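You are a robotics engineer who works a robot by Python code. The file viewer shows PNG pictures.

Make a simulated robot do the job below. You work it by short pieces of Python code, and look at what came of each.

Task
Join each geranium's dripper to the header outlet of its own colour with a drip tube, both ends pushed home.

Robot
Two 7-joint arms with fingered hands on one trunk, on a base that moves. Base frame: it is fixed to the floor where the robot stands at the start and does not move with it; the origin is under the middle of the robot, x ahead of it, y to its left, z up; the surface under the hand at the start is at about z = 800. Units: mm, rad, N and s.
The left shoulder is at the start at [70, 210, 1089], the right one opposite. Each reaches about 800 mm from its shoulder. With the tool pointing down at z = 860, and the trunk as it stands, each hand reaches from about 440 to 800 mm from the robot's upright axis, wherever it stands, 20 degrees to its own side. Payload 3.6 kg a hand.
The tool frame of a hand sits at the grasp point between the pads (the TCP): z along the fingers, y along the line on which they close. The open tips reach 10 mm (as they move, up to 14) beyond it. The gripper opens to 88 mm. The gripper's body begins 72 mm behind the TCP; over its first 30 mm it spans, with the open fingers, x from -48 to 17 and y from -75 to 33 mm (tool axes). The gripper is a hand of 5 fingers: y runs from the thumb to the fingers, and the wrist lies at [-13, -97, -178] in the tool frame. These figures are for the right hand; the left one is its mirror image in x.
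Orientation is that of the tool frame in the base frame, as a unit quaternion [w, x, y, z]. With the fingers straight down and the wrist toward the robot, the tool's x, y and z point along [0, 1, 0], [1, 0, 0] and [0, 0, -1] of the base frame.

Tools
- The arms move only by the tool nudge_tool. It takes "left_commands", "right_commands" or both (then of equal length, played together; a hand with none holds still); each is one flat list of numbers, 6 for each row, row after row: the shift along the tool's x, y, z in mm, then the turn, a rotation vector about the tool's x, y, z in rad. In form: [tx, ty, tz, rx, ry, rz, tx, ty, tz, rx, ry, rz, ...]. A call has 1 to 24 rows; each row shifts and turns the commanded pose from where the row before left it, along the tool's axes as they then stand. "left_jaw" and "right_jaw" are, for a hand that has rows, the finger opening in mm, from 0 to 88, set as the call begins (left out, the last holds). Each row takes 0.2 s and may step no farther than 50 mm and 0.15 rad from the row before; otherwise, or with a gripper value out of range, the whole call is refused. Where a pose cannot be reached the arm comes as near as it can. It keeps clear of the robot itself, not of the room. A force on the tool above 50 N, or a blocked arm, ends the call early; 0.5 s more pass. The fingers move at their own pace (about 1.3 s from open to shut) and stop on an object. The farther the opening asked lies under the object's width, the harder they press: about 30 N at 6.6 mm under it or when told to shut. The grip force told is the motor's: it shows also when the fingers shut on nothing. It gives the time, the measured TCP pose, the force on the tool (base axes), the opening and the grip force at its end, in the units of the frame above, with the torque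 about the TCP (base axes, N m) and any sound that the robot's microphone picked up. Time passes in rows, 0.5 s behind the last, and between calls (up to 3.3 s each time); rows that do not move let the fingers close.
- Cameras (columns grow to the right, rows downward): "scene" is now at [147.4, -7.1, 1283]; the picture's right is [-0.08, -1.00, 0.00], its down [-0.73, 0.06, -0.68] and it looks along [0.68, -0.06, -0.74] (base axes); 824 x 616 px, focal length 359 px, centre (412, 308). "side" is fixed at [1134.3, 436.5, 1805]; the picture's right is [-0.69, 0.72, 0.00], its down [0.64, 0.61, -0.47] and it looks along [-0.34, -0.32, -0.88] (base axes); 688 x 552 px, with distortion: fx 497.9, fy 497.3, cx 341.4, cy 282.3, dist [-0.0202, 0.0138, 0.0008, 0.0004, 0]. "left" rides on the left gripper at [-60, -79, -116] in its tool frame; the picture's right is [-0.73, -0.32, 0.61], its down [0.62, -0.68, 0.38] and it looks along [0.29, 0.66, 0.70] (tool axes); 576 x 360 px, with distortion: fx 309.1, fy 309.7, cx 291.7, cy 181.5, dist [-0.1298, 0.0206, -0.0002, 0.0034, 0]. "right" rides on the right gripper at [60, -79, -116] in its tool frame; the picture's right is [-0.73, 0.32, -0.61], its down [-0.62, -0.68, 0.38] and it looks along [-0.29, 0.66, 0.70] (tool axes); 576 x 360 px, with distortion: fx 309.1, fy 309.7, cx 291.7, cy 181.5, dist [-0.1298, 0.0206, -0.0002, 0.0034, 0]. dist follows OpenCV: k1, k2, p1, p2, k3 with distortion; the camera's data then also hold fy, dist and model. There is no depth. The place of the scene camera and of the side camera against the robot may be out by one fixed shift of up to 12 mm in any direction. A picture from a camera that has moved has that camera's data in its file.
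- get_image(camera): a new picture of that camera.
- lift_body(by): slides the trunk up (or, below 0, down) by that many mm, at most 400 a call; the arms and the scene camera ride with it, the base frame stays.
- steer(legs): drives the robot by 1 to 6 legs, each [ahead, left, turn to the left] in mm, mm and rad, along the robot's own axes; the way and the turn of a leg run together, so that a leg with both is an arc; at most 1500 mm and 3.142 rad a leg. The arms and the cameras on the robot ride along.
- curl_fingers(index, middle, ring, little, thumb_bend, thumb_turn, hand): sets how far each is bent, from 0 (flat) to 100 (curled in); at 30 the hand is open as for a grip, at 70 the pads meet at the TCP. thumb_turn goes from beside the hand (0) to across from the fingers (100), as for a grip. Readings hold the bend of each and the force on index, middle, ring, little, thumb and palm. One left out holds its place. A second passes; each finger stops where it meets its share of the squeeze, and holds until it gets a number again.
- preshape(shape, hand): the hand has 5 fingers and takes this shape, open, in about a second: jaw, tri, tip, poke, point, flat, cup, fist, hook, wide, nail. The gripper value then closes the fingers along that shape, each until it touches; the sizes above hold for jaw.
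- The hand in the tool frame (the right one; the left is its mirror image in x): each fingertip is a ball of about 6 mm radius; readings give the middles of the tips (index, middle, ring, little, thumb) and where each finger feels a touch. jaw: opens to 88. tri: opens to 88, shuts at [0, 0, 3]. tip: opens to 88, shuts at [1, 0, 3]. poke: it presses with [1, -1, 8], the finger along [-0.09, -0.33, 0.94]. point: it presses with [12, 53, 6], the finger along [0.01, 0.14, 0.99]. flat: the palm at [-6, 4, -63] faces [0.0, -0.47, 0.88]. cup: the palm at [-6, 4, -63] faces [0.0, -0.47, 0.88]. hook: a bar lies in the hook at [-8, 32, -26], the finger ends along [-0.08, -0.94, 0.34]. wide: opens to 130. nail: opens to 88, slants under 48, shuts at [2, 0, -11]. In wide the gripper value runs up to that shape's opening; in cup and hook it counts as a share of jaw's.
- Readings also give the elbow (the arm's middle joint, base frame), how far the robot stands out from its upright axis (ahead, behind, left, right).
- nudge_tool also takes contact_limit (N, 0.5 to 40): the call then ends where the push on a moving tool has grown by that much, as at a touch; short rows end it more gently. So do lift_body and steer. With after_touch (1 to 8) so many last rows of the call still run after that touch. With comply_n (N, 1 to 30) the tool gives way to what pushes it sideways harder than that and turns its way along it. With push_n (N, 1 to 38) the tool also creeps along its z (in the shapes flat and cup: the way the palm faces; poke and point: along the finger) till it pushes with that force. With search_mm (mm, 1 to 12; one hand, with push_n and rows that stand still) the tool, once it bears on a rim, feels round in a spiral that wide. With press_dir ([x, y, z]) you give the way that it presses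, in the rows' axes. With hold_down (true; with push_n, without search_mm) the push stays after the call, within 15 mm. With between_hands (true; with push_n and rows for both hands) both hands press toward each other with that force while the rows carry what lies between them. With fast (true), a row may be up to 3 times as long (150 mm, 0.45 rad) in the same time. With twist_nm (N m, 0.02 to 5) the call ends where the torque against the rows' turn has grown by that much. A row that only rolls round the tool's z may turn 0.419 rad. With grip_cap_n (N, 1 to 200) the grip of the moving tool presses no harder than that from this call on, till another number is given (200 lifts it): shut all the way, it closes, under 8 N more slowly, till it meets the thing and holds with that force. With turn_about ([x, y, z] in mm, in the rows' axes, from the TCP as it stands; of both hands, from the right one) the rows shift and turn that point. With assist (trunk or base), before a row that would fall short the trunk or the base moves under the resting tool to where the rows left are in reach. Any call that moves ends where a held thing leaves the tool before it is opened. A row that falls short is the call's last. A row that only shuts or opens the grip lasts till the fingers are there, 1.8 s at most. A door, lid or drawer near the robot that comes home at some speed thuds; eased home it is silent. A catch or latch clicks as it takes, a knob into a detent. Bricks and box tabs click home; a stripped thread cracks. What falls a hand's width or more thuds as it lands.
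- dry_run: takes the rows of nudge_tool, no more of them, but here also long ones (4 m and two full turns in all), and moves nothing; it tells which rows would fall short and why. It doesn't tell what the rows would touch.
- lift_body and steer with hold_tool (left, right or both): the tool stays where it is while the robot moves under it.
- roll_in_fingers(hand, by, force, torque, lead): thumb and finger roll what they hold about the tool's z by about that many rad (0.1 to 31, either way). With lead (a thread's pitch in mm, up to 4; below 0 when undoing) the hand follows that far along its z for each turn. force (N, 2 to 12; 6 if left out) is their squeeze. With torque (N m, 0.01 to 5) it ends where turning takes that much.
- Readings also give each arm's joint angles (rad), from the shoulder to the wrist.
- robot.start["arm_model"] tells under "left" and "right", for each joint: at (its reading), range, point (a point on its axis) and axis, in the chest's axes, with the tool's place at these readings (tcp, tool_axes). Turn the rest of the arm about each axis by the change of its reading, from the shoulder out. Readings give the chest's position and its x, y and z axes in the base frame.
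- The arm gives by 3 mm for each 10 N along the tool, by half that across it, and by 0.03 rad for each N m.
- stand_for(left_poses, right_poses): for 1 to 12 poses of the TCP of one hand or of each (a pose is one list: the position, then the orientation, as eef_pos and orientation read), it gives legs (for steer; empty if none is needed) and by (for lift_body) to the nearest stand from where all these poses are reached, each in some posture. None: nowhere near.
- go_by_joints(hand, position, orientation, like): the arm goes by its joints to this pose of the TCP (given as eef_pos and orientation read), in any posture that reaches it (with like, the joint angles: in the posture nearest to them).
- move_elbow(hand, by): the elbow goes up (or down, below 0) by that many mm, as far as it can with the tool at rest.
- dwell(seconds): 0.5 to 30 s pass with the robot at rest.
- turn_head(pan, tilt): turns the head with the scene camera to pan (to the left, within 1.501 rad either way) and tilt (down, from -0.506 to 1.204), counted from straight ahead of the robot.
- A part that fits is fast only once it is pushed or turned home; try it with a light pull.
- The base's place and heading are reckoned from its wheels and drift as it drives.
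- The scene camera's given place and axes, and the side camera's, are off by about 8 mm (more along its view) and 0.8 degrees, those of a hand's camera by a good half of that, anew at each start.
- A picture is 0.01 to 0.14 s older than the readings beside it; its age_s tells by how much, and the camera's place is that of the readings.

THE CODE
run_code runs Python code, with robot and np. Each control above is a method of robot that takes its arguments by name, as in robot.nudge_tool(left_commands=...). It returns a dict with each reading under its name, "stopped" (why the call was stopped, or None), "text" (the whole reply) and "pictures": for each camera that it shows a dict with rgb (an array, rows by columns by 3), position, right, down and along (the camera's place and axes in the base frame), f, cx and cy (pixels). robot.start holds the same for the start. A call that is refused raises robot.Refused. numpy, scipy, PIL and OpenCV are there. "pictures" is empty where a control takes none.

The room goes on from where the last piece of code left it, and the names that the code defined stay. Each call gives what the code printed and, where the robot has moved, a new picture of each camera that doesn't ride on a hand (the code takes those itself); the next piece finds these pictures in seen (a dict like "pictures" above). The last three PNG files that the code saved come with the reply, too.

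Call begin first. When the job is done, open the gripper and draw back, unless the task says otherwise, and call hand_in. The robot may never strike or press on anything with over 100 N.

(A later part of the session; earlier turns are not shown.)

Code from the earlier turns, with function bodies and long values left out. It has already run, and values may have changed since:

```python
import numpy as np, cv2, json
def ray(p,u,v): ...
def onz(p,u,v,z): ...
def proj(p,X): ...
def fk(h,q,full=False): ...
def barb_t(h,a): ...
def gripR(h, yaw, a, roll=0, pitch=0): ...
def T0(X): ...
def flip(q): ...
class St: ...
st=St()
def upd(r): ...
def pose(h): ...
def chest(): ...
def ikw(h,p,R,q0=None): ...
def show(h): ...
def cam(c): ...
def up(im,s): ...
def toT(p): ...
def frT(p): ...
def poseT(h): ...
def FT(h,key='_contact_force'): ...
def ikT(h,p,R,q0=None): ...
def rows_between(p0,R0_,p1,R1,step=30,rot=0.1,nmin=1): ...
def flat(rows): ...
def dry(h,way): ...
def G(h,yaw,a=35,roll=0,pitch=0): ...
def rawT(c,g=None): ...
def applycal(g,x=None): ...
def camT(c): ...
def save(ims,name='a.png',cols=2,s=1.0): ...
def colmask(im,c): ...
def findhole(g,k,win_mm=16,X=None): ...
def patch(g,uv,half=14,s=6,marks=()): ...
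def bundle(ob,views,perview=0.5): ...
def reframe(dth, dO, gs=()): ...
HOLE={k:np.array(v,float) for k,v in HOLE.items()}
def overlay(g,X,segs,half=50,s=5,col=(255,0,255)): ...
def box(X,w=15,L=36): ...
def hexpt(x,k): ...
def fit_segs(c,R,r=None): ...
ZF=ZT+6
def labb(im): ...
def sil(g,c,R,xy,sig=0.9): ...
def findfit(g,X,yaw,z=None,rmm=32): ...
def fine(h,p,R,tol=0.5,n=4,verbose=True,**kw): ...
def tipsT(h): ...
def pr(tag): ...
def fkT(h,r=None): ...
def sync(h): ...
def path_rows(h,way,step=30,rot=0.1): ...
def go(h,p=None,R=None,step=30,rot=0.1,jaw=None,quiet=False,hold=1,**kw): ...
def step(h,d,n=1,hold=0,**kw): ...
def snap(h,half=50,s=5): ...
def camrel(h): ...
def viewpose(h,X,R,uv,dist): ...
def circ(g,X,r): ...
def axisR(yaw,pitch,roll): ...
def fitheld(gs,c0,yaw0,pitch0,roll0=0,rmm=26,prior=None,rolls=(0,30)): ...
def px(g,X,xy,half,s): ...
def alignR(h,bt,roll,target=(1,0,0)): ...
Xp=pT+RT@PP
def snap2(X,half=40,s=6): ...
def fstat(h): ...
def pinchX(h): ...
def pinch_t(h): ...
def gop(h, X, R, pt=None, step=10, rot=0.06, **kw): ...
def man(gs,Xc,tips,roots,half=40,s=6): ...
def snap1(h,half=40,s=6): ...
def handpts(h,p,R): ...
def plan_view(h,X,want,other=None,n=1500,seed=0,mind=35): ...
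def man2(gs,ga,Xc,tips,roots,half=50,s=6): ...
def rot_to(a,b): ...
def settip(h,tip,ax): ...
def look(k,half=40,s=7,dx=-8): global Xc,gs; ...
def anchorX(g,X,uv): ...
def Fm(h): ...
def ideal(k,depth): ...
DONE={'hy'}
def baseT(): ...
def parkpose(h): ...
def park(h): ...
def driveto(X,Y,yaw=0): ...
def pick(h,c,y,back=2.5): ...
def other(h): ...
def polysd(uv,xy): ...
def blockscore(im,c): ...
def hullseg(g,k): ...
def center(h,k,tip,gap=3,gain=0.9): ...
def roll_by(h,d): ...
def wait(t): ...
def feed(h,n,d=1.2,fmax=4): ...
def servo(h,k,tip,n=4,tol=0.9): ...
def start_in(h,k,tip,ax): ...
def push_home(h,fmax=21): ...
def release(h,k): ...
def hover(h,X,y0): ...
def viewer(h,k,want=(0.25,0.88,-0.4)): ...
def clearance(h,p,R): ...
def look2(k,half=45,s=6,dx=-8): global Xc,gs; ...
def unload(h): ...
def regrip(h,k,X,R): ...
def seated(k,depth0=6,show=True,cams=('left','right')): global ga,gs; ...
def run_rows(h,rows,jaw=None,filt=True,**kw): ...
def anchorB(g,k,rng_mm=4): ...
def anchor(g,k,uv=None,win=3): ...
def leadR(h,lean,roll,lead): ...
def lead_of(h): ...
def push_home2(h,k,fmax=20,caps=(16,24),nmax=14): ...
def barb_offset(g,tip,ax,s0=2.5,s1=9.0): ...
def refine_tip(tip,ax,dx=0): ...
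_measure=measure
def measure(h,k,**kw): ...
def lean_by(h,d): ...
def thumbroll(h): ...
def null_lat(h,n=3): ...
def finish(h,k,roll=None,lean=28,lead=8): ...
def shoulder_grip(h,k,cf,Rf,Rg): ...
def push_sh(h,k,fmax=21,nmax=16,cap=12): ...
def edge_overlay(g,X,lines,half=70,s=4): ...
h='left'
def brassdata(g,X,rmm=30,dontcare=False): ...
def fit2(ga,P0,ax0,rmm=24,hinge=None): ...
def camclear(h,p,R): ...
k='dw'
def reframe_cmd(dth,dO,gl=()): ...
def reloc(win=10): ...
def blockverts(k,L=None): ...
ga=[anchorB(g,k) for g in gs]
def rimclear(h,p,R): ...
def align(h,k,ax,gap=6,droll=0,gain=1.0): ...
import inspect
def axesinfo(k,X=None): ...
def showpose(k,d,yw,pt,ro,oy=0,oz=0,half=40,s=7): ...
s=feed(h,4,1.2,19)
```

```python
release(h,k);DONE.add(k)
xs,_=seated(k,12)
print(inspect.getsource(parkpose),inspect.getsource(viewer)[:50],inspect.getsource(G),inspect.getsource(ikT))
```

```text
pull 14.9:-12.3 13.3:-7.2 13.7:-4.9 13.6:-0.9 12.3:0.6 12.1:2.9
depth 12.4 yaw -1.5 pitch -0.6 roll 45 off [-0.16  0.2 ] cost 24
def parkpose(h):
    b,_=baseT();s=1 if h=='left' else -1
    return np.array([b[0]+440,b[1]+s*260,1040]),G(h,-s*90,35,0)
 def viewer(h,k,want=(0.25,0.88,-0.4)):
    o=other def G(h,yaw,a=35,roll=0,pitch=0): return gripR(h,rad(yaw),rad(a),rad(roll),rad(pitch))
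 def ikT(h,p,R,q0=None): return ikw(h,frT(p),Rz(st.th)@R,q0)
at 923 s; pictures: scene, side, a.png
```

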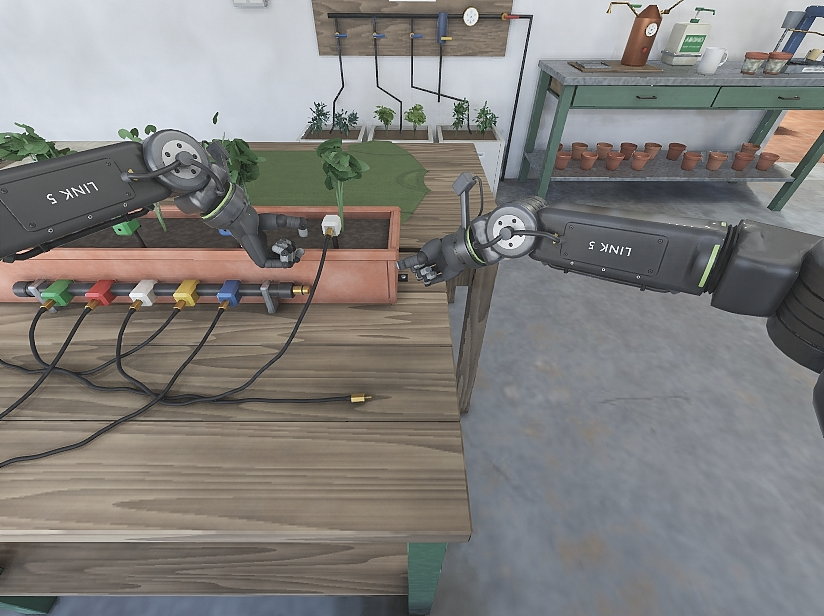

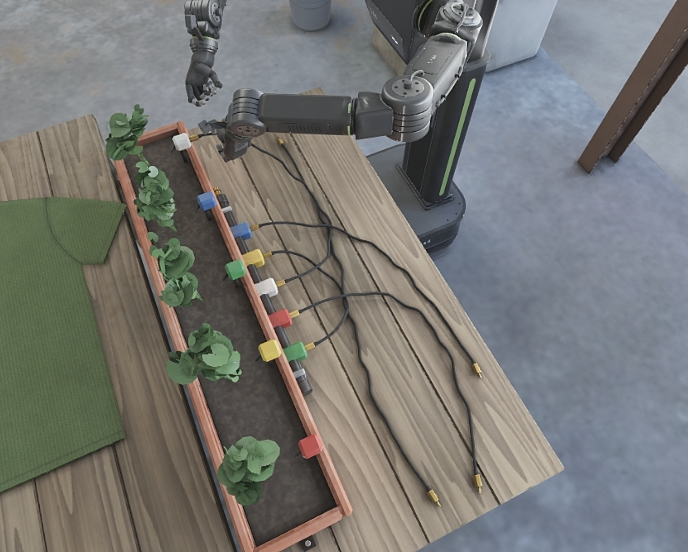

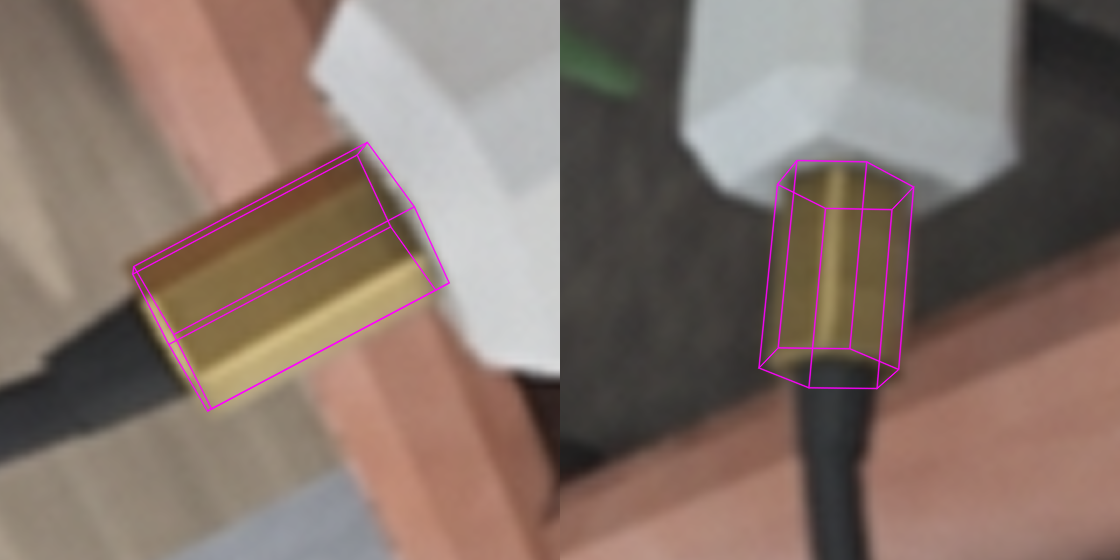

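```python
go('left',st.cmd['left'][0]+[-70,30,50],None,quiet=True)
go('right',st.cmd['right'][0]+[-70,-20,50],None,quiet=True)
park('left');park('right')
print(baseT())
driveto(-770,-100);driveto(-770,300);reloc()
```

```text
left at [ -69.76 -304.09 1023.8 ] err [ 1.69  3.61 -2.68] 0.002 F [-1.16  0.53  0.9 ] open 24.8 grip 0.0
right at [-101.77 -492.23 1003.2 ] err [ 0.97  3.2  -0.17] 0.006 F [0.47 1.03 0.9 ] open 26.3 grip 0.0
left at [-200.23 -238.85 1043.5 ] err [-2.45 -1.52  3.5 ] 0.004 F [-0.18  0.79  0.6 ] open 24.8 grip 0.1
right at [-198.7  -760.31 1040.1 ] err [-0.91 -2.98  0.1 ] 0.007 F [-0.19  1.1  -0.1 ] open 26.3 grip 0.0
(array([-637.79, -497.33]), np.float64(0.007740415501342246))
reloc [6.16 5.76] deg 0.44 [(0, 'dr', 0.2), (0, 'dg', 0.2), (1, 'dr', 0.1), (1, 'dy', 0.1), (1, 'dg', 0.1), (1, 'db', 0.1), (2, 'dr', 0.2), (2, 'dy', 0.1), (2, 'dg', 0.0), (2, 'db', 0.2)]
base (array([-767.41,  302.66]), np.float64(-0.002927690302040542))
at 938 s; pictures: scene, side
```

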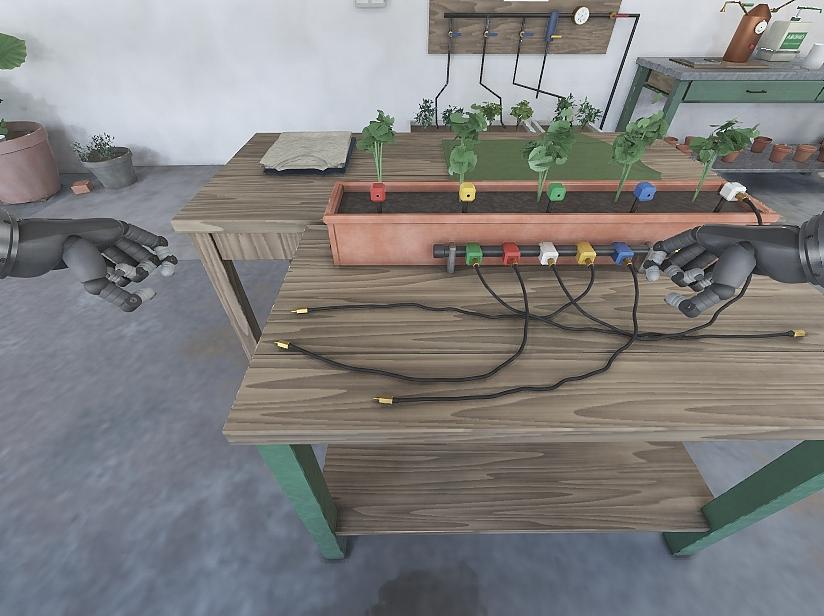

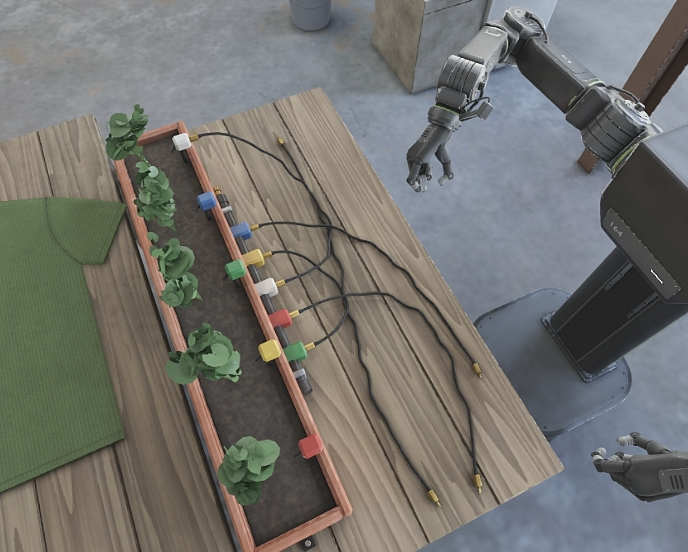

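```python
g=camT('scene');X=onz(g,385.5,401,ZF);X2=onz(g,374,399.5,ZF);print(X,X2)
h='right';k='db'
for yy in (85,):
    R=G(h,yy,0,0);print(ikT(h,X+[0,0,-8],R)[1:3])
c,y,im=hover(h,X,85);save([im],'a.png')
```

```text
[-312.41  333.93  806.3 ] [-309.62  351.9   806.3 ]
(np.float64(3.9319568363050566e-13), np.float64(0.2777265563264044))
seen [-309.2   335.26  806.3 ] 82.4 13
at 942 s; pictures: scene, side, a.png
```

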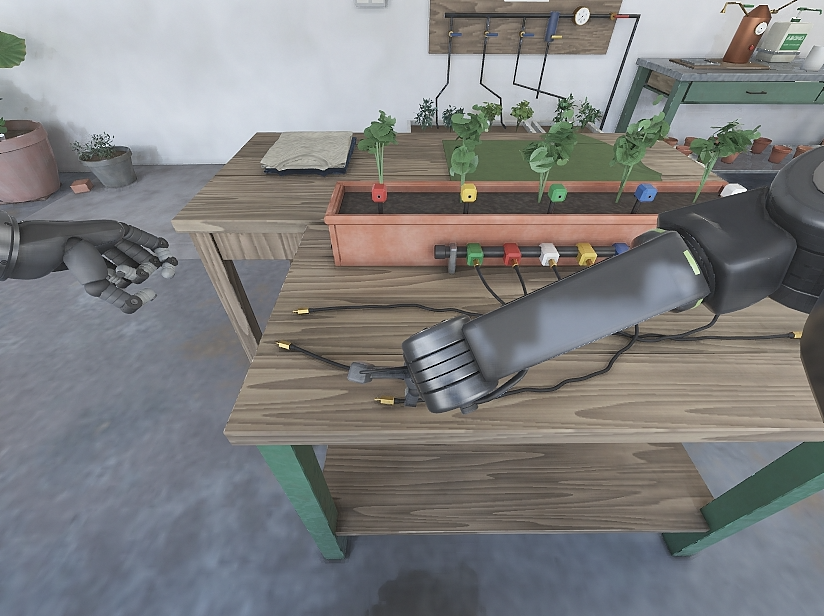

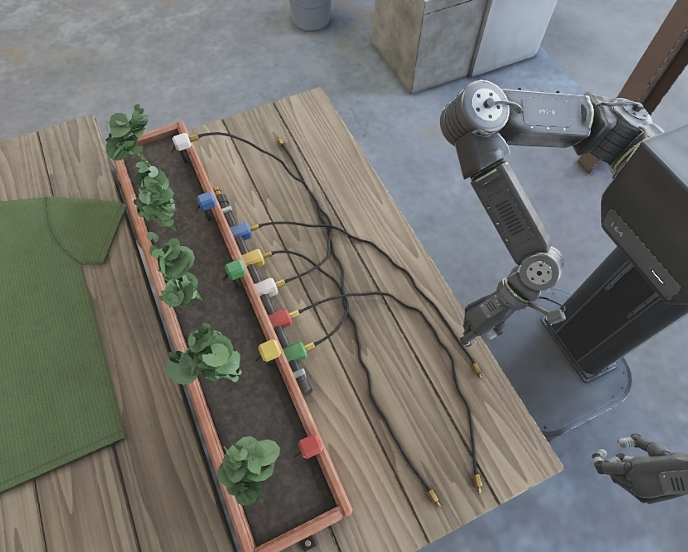

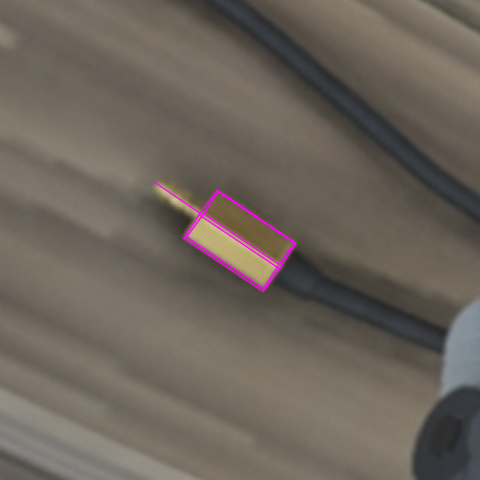

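```python
res=pick(h,c,y,back=3);print(res)
ims=[];snap1(h);save(ims,'a.png')
```

```text
refined [-309.42  333.94  806.3 ] 82.5 9
STOPPED: stopped in row 8 (right hand): the force on the tool changed by as much as was asked; the commanded pose now lies on the row's line, as far along as the tool got
down [ 0.34 -1.9   0.4 ]
open 8.4 grip 4.9 ff [3.8, 0.0, 3.8] tips [[3.0, 8.8, -11.5], [-6.7, -2.5, -47.7], [2.9, -13.5, -11.9]] touch [[2.3, 5.0, -11.4], None, [2.1, -7.7, -10.4]] F [-0.24  0.66 -0.8 ] pos [-310.31  331.85  809.8 ]
open 6.6 grip 9.5 ff [8.0, 0.1, 7.9] tips [[3.1, 8.3, -9.5], [-6.9, -1.8, -48.8], [1.7, -12.0, -10.9]] touch [[1.4, 4.9, -10.7], None, [3.5, -8.0, -10.0]] F [-0.62 -0.65  0.6 ] pos [-310.02  331.63  809.7 ]
(array([-309.35,  334.4 ,  806.3 ]), np.float64(82.44192402081136))
at 952 s; pictures: scene, side, a.png
```

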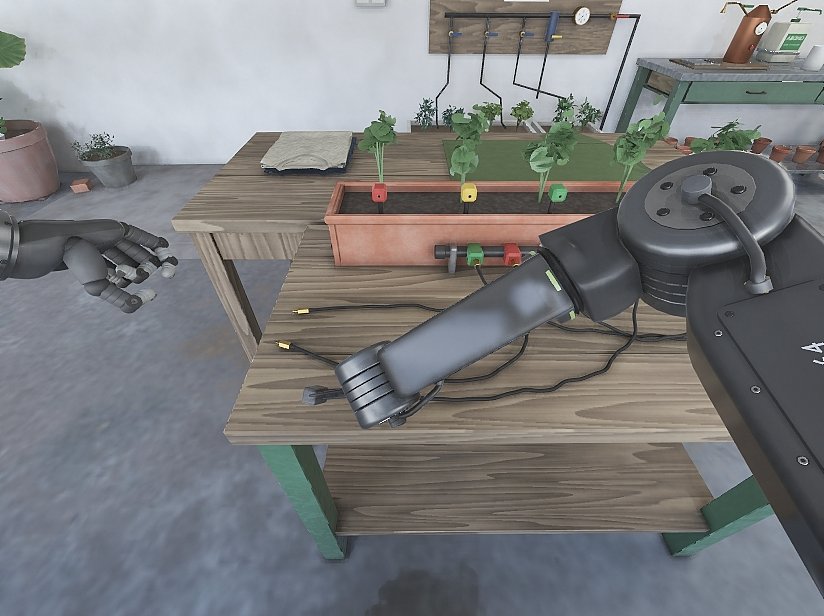

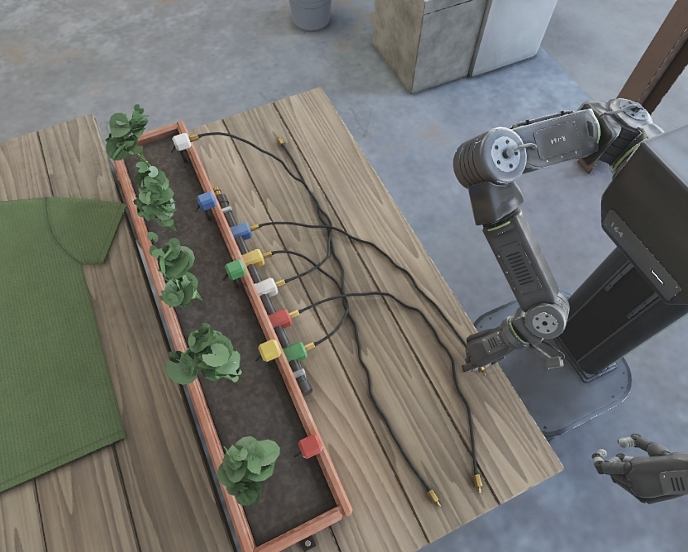

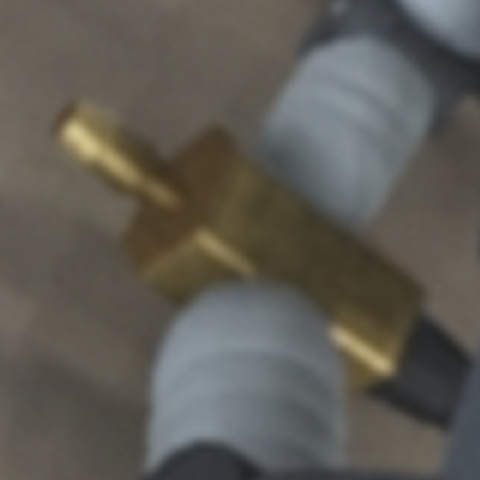

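```python
gop(h,[-295,290,860],G(h,78,5,0),step=14);fstat(h)
gop(h,[-265,190,920],G(h,60,15,15),step=14);fstat(h)
driveto(-700,110);fstat(h);print(pinchX(h))
ims=[];snap1(h);save(ims,'a.png')
```

```text
open 6.6 grip 8.9 ff [7.9, 0.0, 7.9] tips [[3.1, 8.3, -9.5], [-6.9, -1.8, -48.8], [2.9, -11.4, -11.4]] touch [[1.2, 4.5, -11.2], None, [3.0, -7.9, -9.9]] F [-0.39 -0.67  0.4 ] pos [-293.2   287.63  849.6 ]
open 6.5 grip 8.4 ff [7.6, 0.1, 7.7] tips [[3.1, 8.3, -9.5], [-6.9, -1.8, -48.8], [2.9, -11.4, -11.4]] touch [[1.8, 3.9, -10.6], None, [3.8, -7.3, -11.3]] F [0.78 0.49 0.8 ] pos [-266.15  191.08  908.4 ]
open 6.5 grip 9.0 ff [7.6, 0.1, 7.6] tips [[3.1, 8.3, -9.5], [-6.9, -1.8, -48.8], [2.9, -11.4, -11.4]] touch [[2.1, 3.5, -10.2], None, [2.4, -8.4, -11.0]] F [ 1.08 -0.04  0.  ] pos [-200.27    1.91  909.3 ]
[-199.08    1.48  920.21]
at 958 s; pictures: scene, side, a.png
```

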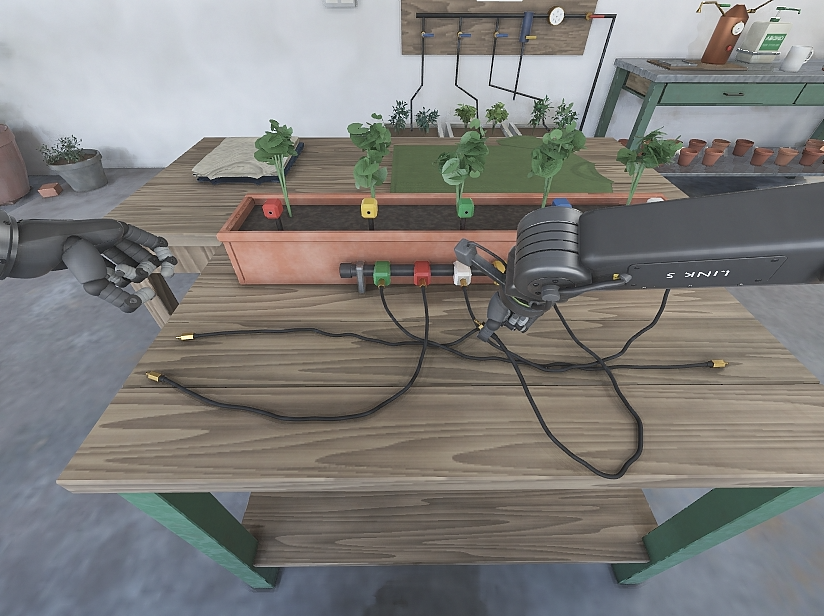

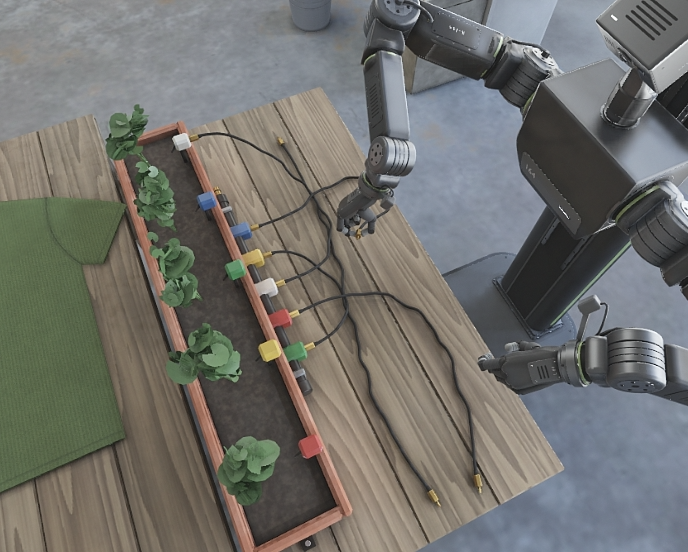

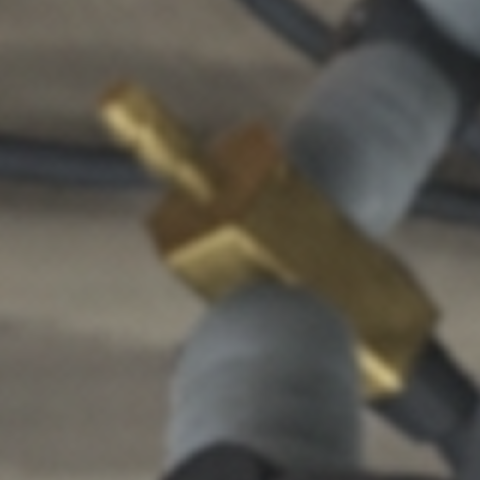

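```python
gop(h,[-185,-10,960],G(h,28,20,45),step=12);fstat(h)
driveto(-638,-40);fstat(h);print(pinchX(h))
gop(h,[-75,-175,970],G(h,4,24,70),step=10);fstat(h)
ims=[];snap1(h);save(ims,'a.png')
```

```text
gop err [ 1.14 -3.01 -0.43] F [ 0.41 -1.13 -0.2 ]
open 6.5 grip 9.3 ff [8.2, 0.0, 8.1] tips [[3.5, 7.5, -10.6], [-6.9, -1.8, -48.8], [2.9, -11.4, -11.4]] touch [[2.8, 4.4, -10.1], None, [3.4, -7.7, -10.0]] F [ 0.41 -1.13 -0.2 ] pos [-186.27   -6.86  950.8 ]
open 6.8 grip 8.5 ff [8.3, 0.1, 8.4] tips [[3.1, 7.8, -10.8], [-6.9, -1.8, -48.8], [3.3, -12.3, -10.9]] touch [[1.5, 3.8, -10.1], None, [3.6, -8.9, -11.3]] F [ 0.65 -0.62 -0.5 ] pos [-124.92 -152.8   951.3 ]
[-122.48 -158.78  960.86]
open 6.9 grip 8.5 ff [8.7, 0.1, 8.5] tips [[3.1, 7.8, -10.8], [-6.9, -1.8, -48.8], [2.8, -12.4, -10.2]] touch [[1.3, 3.5, -10.5], None, [2.8, -7.8, -11.3]] F [ 0.34  0.23 -0.6 ] pos [ -73.71 -164.53  965.4 ]
at 967 s; pictures: scene, side, a.png
```

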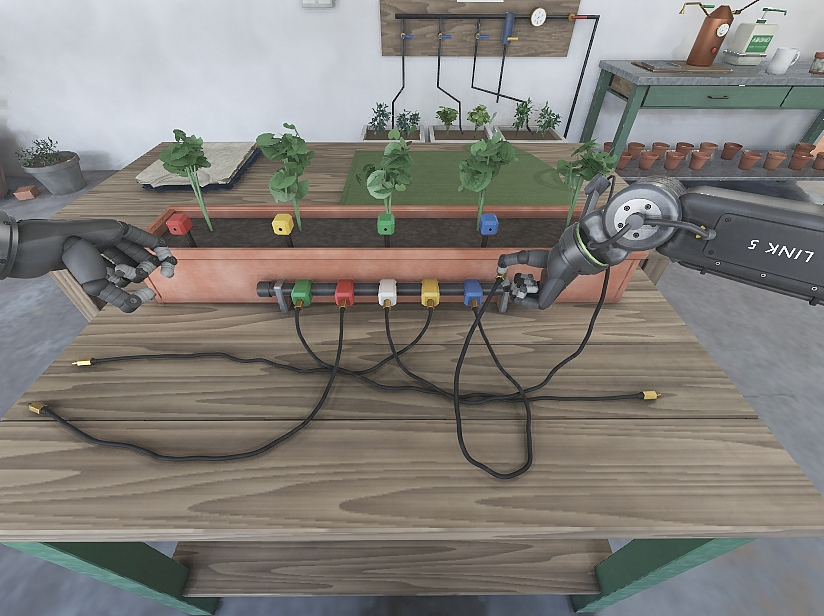

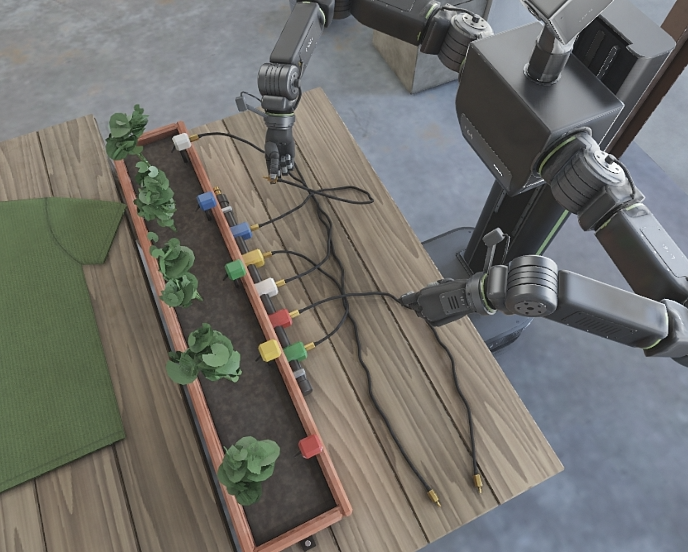

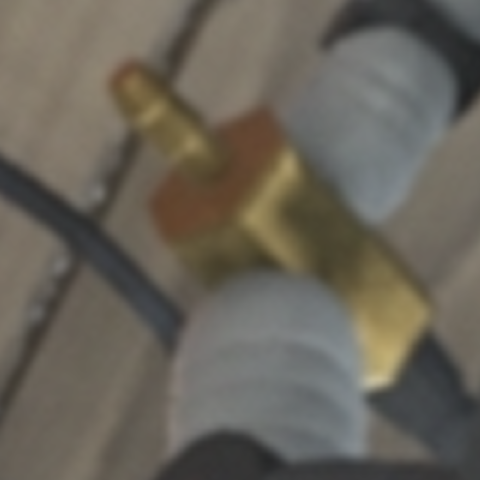

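```python
reloc()
gop(h,HOLE[k]+[-55,0,-1],G(h,0,25,75),step=10);fstat(h)
viewer(h,k,(0.25,0.9,-0.35))
tip,ax=measure(h,k);fstat(h)
```

```text
reloc [1.39 1.19] deg 0.30 [(0, 'dy', 0.1), (0, 'dg', 0.2), (0, 'db', 0.1), (1, 'dg', 1.0), (1, 'db', 0.2), (2, 'dr', 0.2), (2, 'dy', 0.1), (2, 'dg', 0.2), (2, 'db', 0.1)]
base (array([-636.5 ,  -37.28]), np.float64(-0.0022399404729171457))
open 6.9 grip 9.1 ff [8.8, 0.0, 8.5] tips [[3.1, 7.8, -10.8], [-6.9, -1.8, -48.8], [2.8, -12.4, -10.2]] touch [[1.8, 3.5, -9.9], None, [3.1, -7.6, -10.5]] F [ 0.32  0.01 -1.3 ] pos [  -2.72 -170.53  962.5 ]
view [-35.57 -72.55 934.52] [ 0.33 -0.82 -0.47] (-80, 60, 39, array([ 91., 144.]), 216, 15) mg 0.76
left at [-86.57 -35.81 985.4 ] err [-0.99 -3.26  0.88] 0.008 F [0.25 1.68 0.2 ] open 24.9 grip 0.0
left at [-38.47 -70.   933.8 ] err [-2.9   2.55 -0.72] 0.003 F [0.03 0.22 0.7 ] open 24.9 grip 0.0
tip-hole [-26.36  -4.94  10.36] yaw -11.7 pitch 28.8 dx -18.4 cost 1046 pinch behind centre 8.3 shifts [array([-1.5, -1.2,  0.8]), array([ 1. , -0.1,  0.4])]
   refined tip-hole [-26.    -4.23   9.98] [np.float64(0.8), np.float64(0.2)]
open 6.9 grip 9.2 ff [8.5, 0.1, 8.4] tips [[3.1, 8.7, -9.3], [-6.9, -1.8, -48.8], [1.9, -12.0, -11.0]] touch [[0.9, 3.2, -8.7], None, [1.7, -8.2, -10.7]] F [-1.   -0.46  0.6 ] pos [  -1.72 -171.56  964.1 ]
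at 976 s; pictures: scene, side, a.png
```

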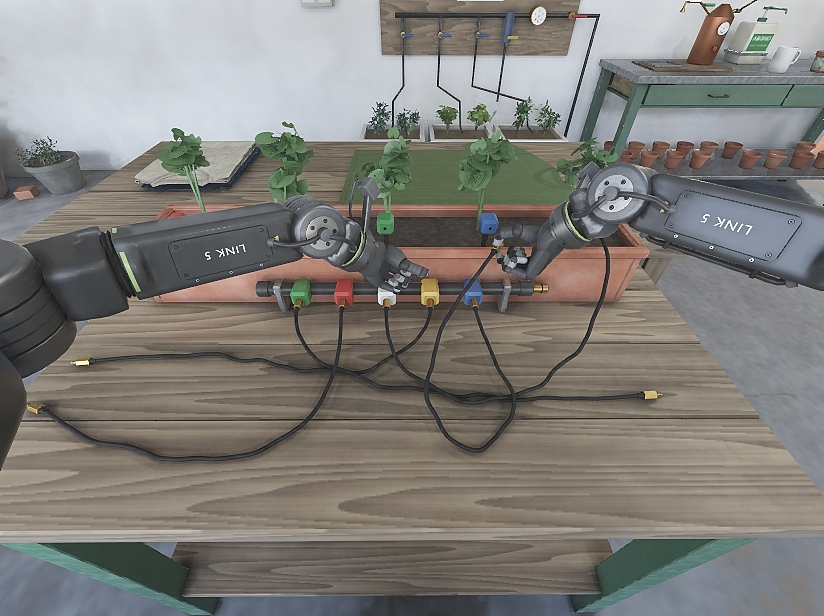

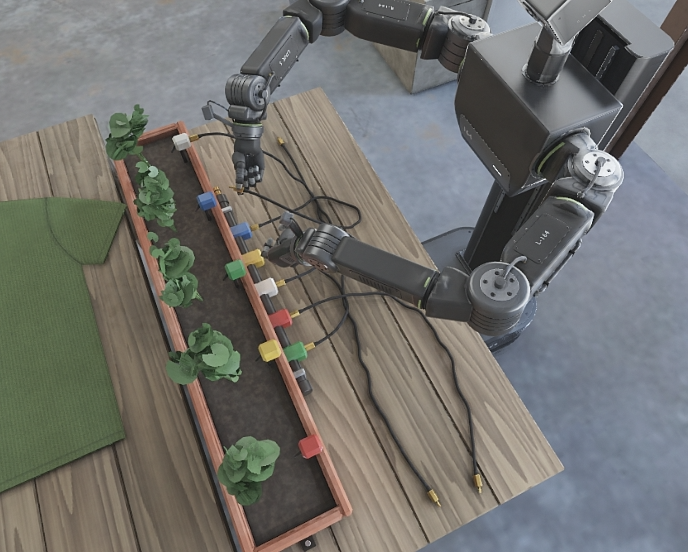

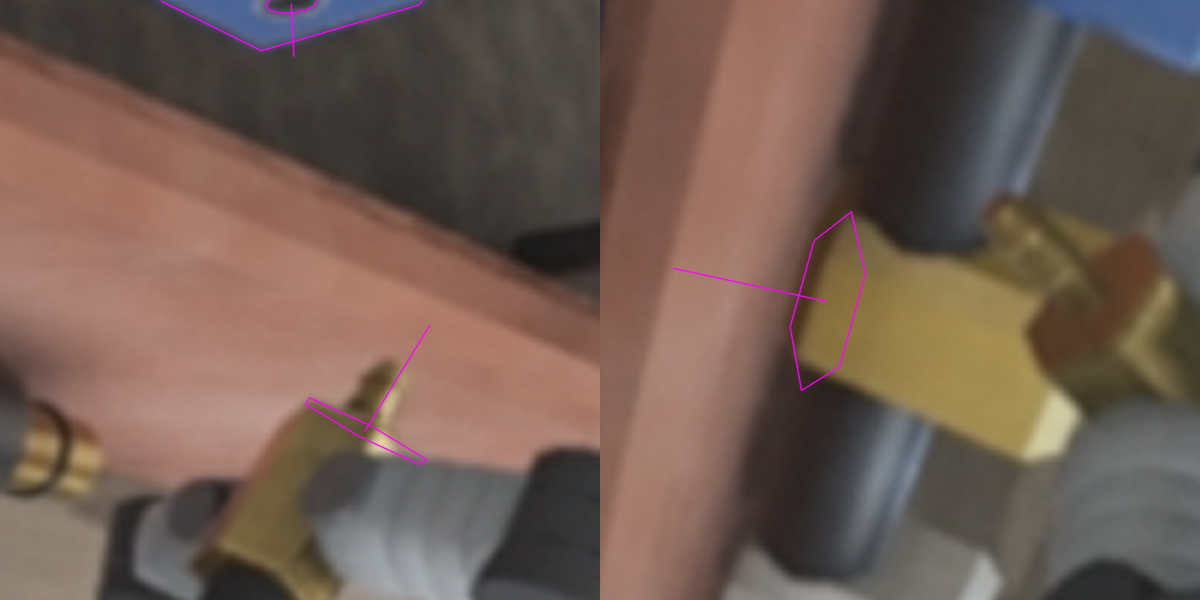

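```python
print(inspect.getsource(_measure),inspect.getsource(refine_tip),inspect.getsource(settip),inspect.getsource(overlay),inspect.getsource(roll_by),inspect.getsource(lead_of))
gs=[camT('left'),camT('right')];X=pinchX(h);print(X-HOLE[k])
save([overlay(g,X+[12,0,0],[np.array([X+[-20,0,0],X+[40,0,0]])],60,5) for g in gs],'a.png')
```

```text
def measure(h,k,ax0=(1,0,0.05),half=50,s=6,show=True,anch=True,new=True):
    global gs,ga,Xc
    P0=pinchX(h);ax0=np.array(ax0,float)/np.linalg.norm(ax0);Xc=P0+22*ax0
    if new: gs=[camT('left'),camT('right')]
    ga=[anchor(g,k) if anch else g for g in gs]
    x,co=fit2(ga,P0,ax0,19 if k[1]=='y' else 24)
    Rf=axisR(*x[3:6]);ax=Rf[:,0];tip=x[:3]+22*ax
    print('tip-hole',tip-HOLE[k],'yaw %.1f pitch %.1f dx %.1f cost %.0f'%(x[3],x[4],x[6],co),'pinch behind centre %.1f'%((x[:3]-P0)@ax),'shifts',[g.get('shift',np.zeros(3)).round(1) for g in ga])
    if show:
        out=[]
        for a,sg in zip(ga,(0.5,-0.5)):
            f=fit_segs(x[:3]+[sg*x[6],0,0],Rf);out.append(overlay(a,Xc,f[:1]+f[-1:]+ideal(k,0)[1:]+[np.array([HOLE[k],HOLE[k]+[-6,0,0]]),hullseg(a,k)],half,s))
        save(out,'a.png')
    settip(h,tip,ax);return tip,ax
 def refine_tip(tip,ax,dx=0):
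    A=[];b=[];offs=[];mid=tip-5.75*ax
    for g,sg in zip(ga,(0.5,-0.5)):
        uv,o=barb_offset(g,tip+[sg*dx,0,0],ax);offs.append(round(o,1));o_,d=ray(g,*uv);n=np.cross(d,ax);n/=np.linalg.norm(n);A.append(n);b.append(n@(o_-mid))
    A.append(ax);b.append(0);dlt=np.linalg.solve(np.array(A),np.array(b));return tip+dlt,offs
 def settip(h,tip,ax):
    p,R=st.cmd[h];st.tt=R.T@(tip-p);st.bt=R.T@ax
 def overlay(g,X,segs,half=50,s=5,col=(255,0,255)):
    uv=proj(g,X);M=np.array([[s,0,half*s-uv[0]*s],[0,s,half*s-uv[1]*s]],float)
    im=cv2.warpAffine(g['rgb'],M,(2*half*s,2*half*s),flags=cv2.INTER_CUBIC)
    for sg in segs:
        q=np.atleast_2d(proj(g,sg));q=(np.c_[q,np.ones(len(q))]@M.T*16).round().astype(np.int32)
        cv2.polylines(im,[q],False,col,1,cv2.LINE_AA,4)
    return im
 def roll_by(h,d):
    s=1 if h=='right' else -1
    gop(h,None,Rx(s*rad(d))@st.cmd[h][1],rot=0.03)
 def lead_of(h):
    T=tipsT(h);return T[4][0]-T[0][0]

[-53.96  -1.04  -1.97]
at 976 s; pictures: a.png
```

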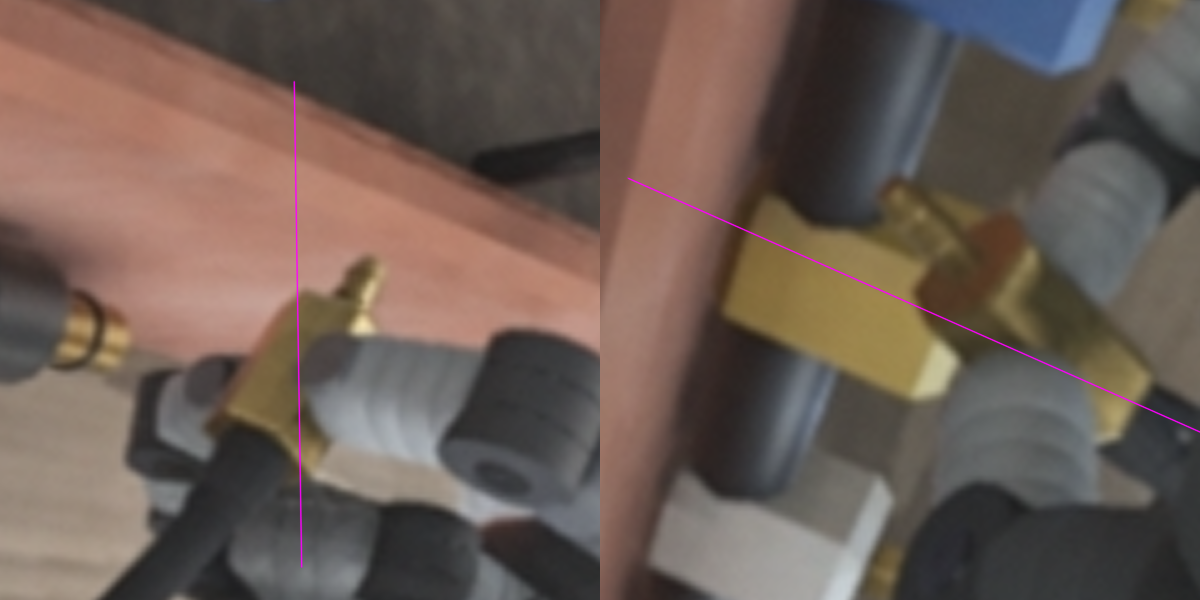

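```python
def tri2(gl,Xc,pts,half,s):
    A=np.zeros((3,3));b=np.zeros(3);rs=[]
    for g,p in zip(gl,pts):
        uv=proj(g,Xc)+(np.array(p,float)-half*s)/s;o,d=ray(g,*uv);d=d/np.linalg.norm(d);M=np.eye(3)-np.outer(d,d);A+=M;b+=M@o;rs.append((o,M))
    P=np.linalg.solve(A,b);return P,[round(float(np.linalg.norm(M@(P-o))),1) for o,M in rs]
Pt,e1=tri2(gs,X+[12,0,0],[(370,260),(295,187)],60,5);Pr,e2=tri2(gs,X+[12,0,0],[(265,438),(535,412)],60,5)
a=(Pt-Pr);print(Pt-X,e1,Pr-X,e2,np.linalg.norm(a));a/=np.linalg.norm(a)
print('yaw',np.degrees(np.arctan2(a[1],a[0])),'pitch',np.degrees(np.arcsin(a[2])),'in tool',st.cmd[h][1].T@a)
T=tipsT(h);print(T[0]-X,T[4]-X);print(st.cmd[h][1])
```

```text
[ 17.58 -12.81   1.9 ] [1.6, 1.6] [-8.83  3.45 -2.17] [3.7, 3.7] 31.273466198422938
yaw -31.61710452029582 pitch 7.483008401901612 in tool [ 0.99  0.01 -0.13]
[  0.96  -2.18 -10.13] [-0.96  2.18 10.13]
[[ 0.91  0.    0.42]
 [-0.41 -0.26  0.88]
 [ 0.11 -0.97 -0.23]]
at 976 s; pictures: none, as the robot has not moved
```

```python
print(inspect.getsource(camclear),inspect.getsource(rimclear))
def table(h,k,leans=(-8,0,8,16,25),rolls=(30,45,60,75,90,105,115)):
    for ln in leans:
        o=[]
        for ro in rolls:
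            R=G(h,0,ln,ro);pe=HOLE[k]+[-13,0,0]-R@pinch_t(h);q,e,mg,_=ikT(h,pe,R);c,d=camclear(h,pe,R);rc=rimclear(h,pe,R)
            o.append('%d: e%.0f m%.2f c%.0f r%.0f'%(ro,e,mg,d,rc))
        print(ln,' | '.join(o))
table(h,k)
```

```text
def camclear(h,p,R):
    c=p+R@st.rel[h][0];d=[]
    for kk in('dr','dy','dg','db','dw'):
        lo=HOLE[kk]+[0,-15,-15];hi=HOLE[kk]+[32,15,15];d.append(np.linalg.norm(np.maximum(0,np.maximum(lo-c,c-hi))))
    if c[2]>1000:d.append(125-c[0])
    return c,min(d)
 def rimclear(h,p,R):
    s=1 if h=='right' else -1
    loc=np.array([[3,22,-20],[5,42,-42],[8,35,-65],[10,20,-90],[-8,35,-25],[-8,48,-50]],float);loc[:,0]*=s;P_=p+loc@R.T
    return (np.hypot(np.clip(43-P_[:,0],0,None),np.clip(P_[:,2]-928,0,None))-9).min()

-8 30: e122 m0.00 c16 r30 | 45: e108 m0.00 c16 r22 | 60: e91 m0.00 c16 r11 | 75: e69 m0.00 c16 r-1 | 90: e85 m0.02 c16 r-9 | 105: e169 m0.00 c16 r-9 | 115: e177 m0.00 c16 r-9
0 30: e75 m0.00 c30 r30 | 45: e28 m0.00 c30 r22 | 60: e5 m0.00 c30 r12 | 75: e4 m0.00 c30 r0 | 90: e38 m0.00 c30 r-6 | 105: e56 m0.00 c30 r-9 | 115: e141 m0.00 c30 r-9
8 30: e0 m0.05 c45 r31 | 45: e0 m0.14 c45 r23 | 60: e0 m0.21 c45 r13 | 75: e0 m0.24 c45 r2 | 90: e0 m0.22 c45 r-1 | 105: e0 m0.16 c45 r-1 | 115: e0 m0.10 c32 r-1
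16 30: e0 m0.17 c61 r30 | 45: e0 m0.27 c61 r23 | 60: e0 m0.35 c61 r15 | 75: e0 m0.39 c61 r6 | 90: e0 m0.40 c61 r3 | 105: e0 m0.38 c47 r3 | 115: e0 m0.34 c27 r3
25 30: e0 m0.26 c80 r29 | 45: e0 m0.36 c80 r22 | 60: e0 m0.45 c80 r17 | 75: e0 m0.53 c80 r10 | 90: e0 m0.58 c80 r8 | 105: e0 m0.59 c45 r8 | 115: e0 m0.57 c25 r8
at 976 s; pictures: none, as the robot has not moved
```

```python
gop(h,HOLE[k]+[-50,0,0],G(h,0,18,108),step=6,rot=0.04);wait(3);fstat(h)
def peek(h,dx=12,half=60,s=5):
    global gs,Xp
    gs=[camT('left'),camT('right')];X=pinchX(h);Xp=X+[dx,0,0]
    save([overlay(g,Xp,[np.array([X+[-20,0,0],X+[40,0,0]])],half,s) for g in gs],'a.png')
peek(h)
```

```text
open 7.2 grip 9.2 ff [8.5, 0.0, 8.3] tips [[4.3, 7.8, -10.6], [-6.9, -1.8, -48.8], [4.2, -12.1, -11.2]] touch [[3.4, 4.8, -9.9], None, [3.4, -8.5, -10.6]] F [0.05 0.44 0.3 ] pos [  -0.86 -168.6   972.7 ]
at 984 s; pictures: scene, side, a.png
```

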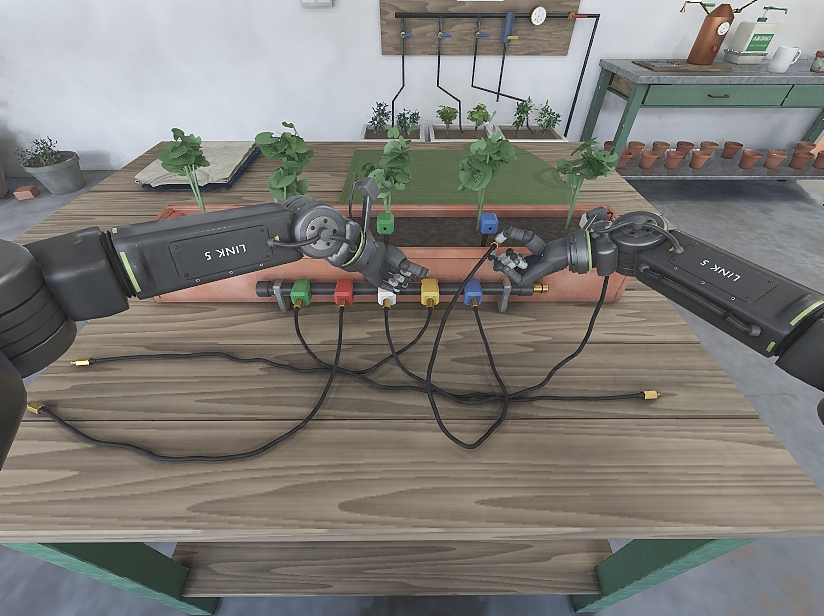

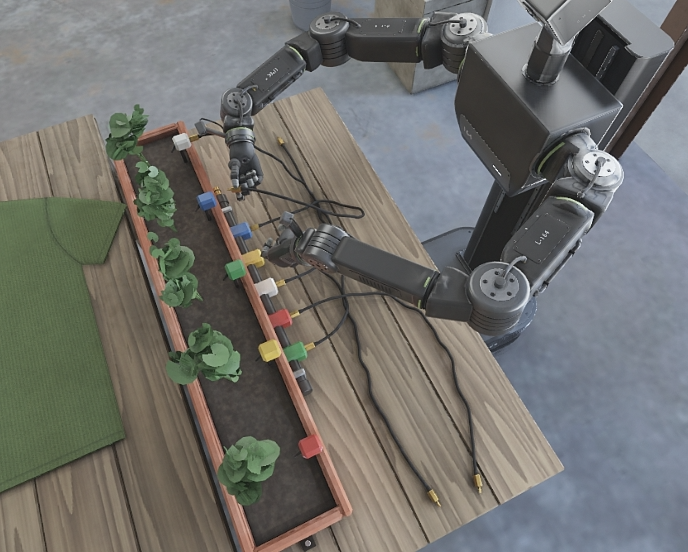

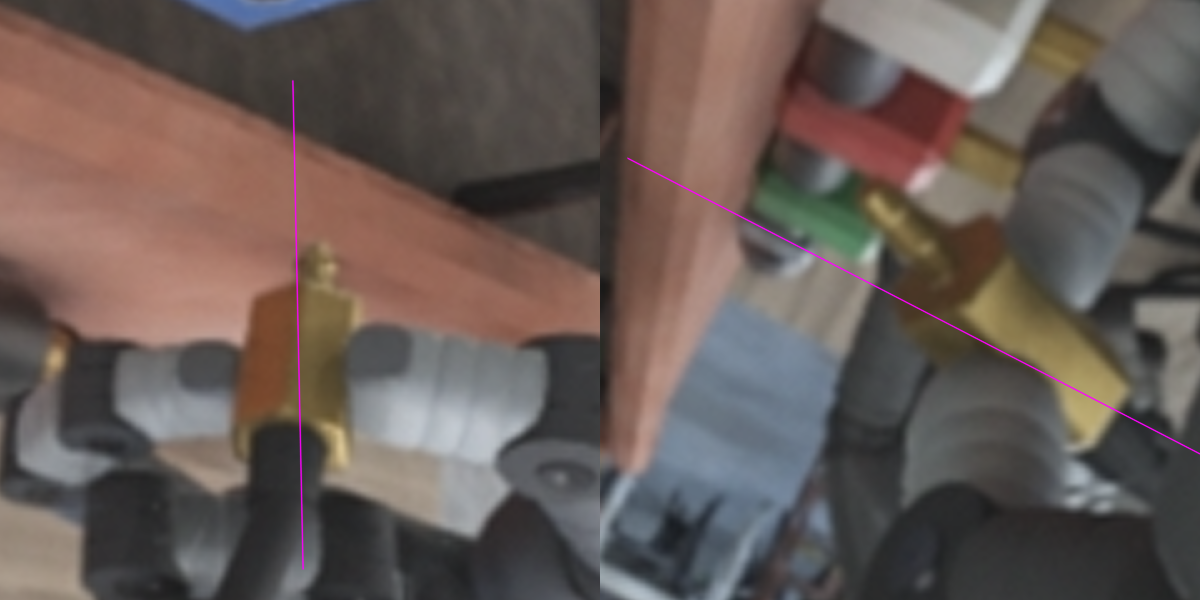

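```python
a0=st.cmd[h][1]@np.array([0.99,0,-0.13]);tip,ax=measure(h,k,ax0=a0);print('in tool',st.bt)
```

```text
tip-hole [-31.16 -10.63  -1.6 ] yaw -24.3 pitch -8.5 dx -1.6 cost 423 pinch behind centre -0.1 shifts [array([-1.1, -1. ,  0.8]), array([0.3, 0.5, 1.7])]
   refined tip-hole [-31.1  -10.5   -1.59] [np.float64(0.1), np.float64(0.1)]
in tool [ 0.99  0.01 -0.13]
at 988 s; pictures: a.png
```

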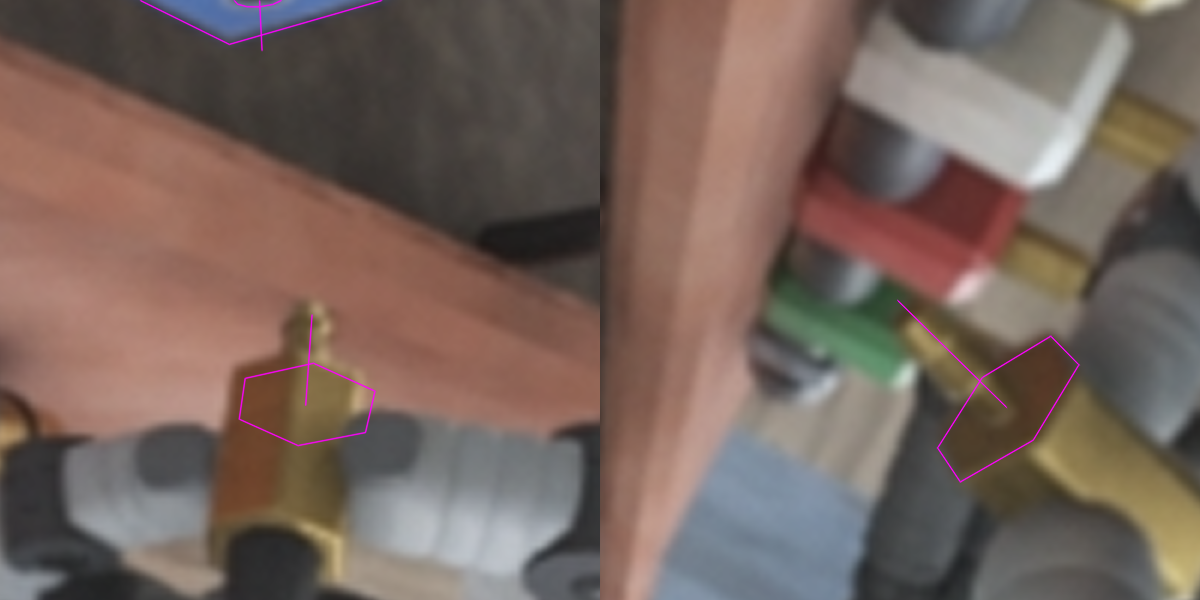

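```python
R=G(h,0,14,85);print(R@st.bt)
gop(h,HOLE[k]+[-10,0,0],R,pt=st.tt,step=4,rot=0.03);wait(1.5)
tip,ax=measure(h,k,ax0=R@st.bt);print('in tool',st.bt);fstat(h)
```

```text
[ 0.93 -0.37  0.02]
tip-hole [ -2.1  -13.31  -6.29] yaw -33.3 pitch -2.3 dx -9.3 cost 707 pinch behind centre 12.3 shifts [array([-1.3, -1.1,  0.8]), array([-1.6,  0.3,  0.3])]
   refined tip-hole [ -1.84 -13.1   -3.74] [np.float64(-1.8), np.float64(1.7)]
in tool [ 0.94  0.09 -0.32]
open 6.9 grip 9.1 ff [7.8, 0.0, 7.3] tips [[4.3, 7.8, -10.6], [-6.9, -1.8, -48.8], [4.5, -11.6, -10.7]] touch [[3.4, 4.3, -9.7], None, [3.9, -7.8, -10.7]] F [ 0.23 -0.34 -0.1 ] pos [  19.36 -161.    965.8 ]
at 997 s; pictures: scene, side, a.png
```

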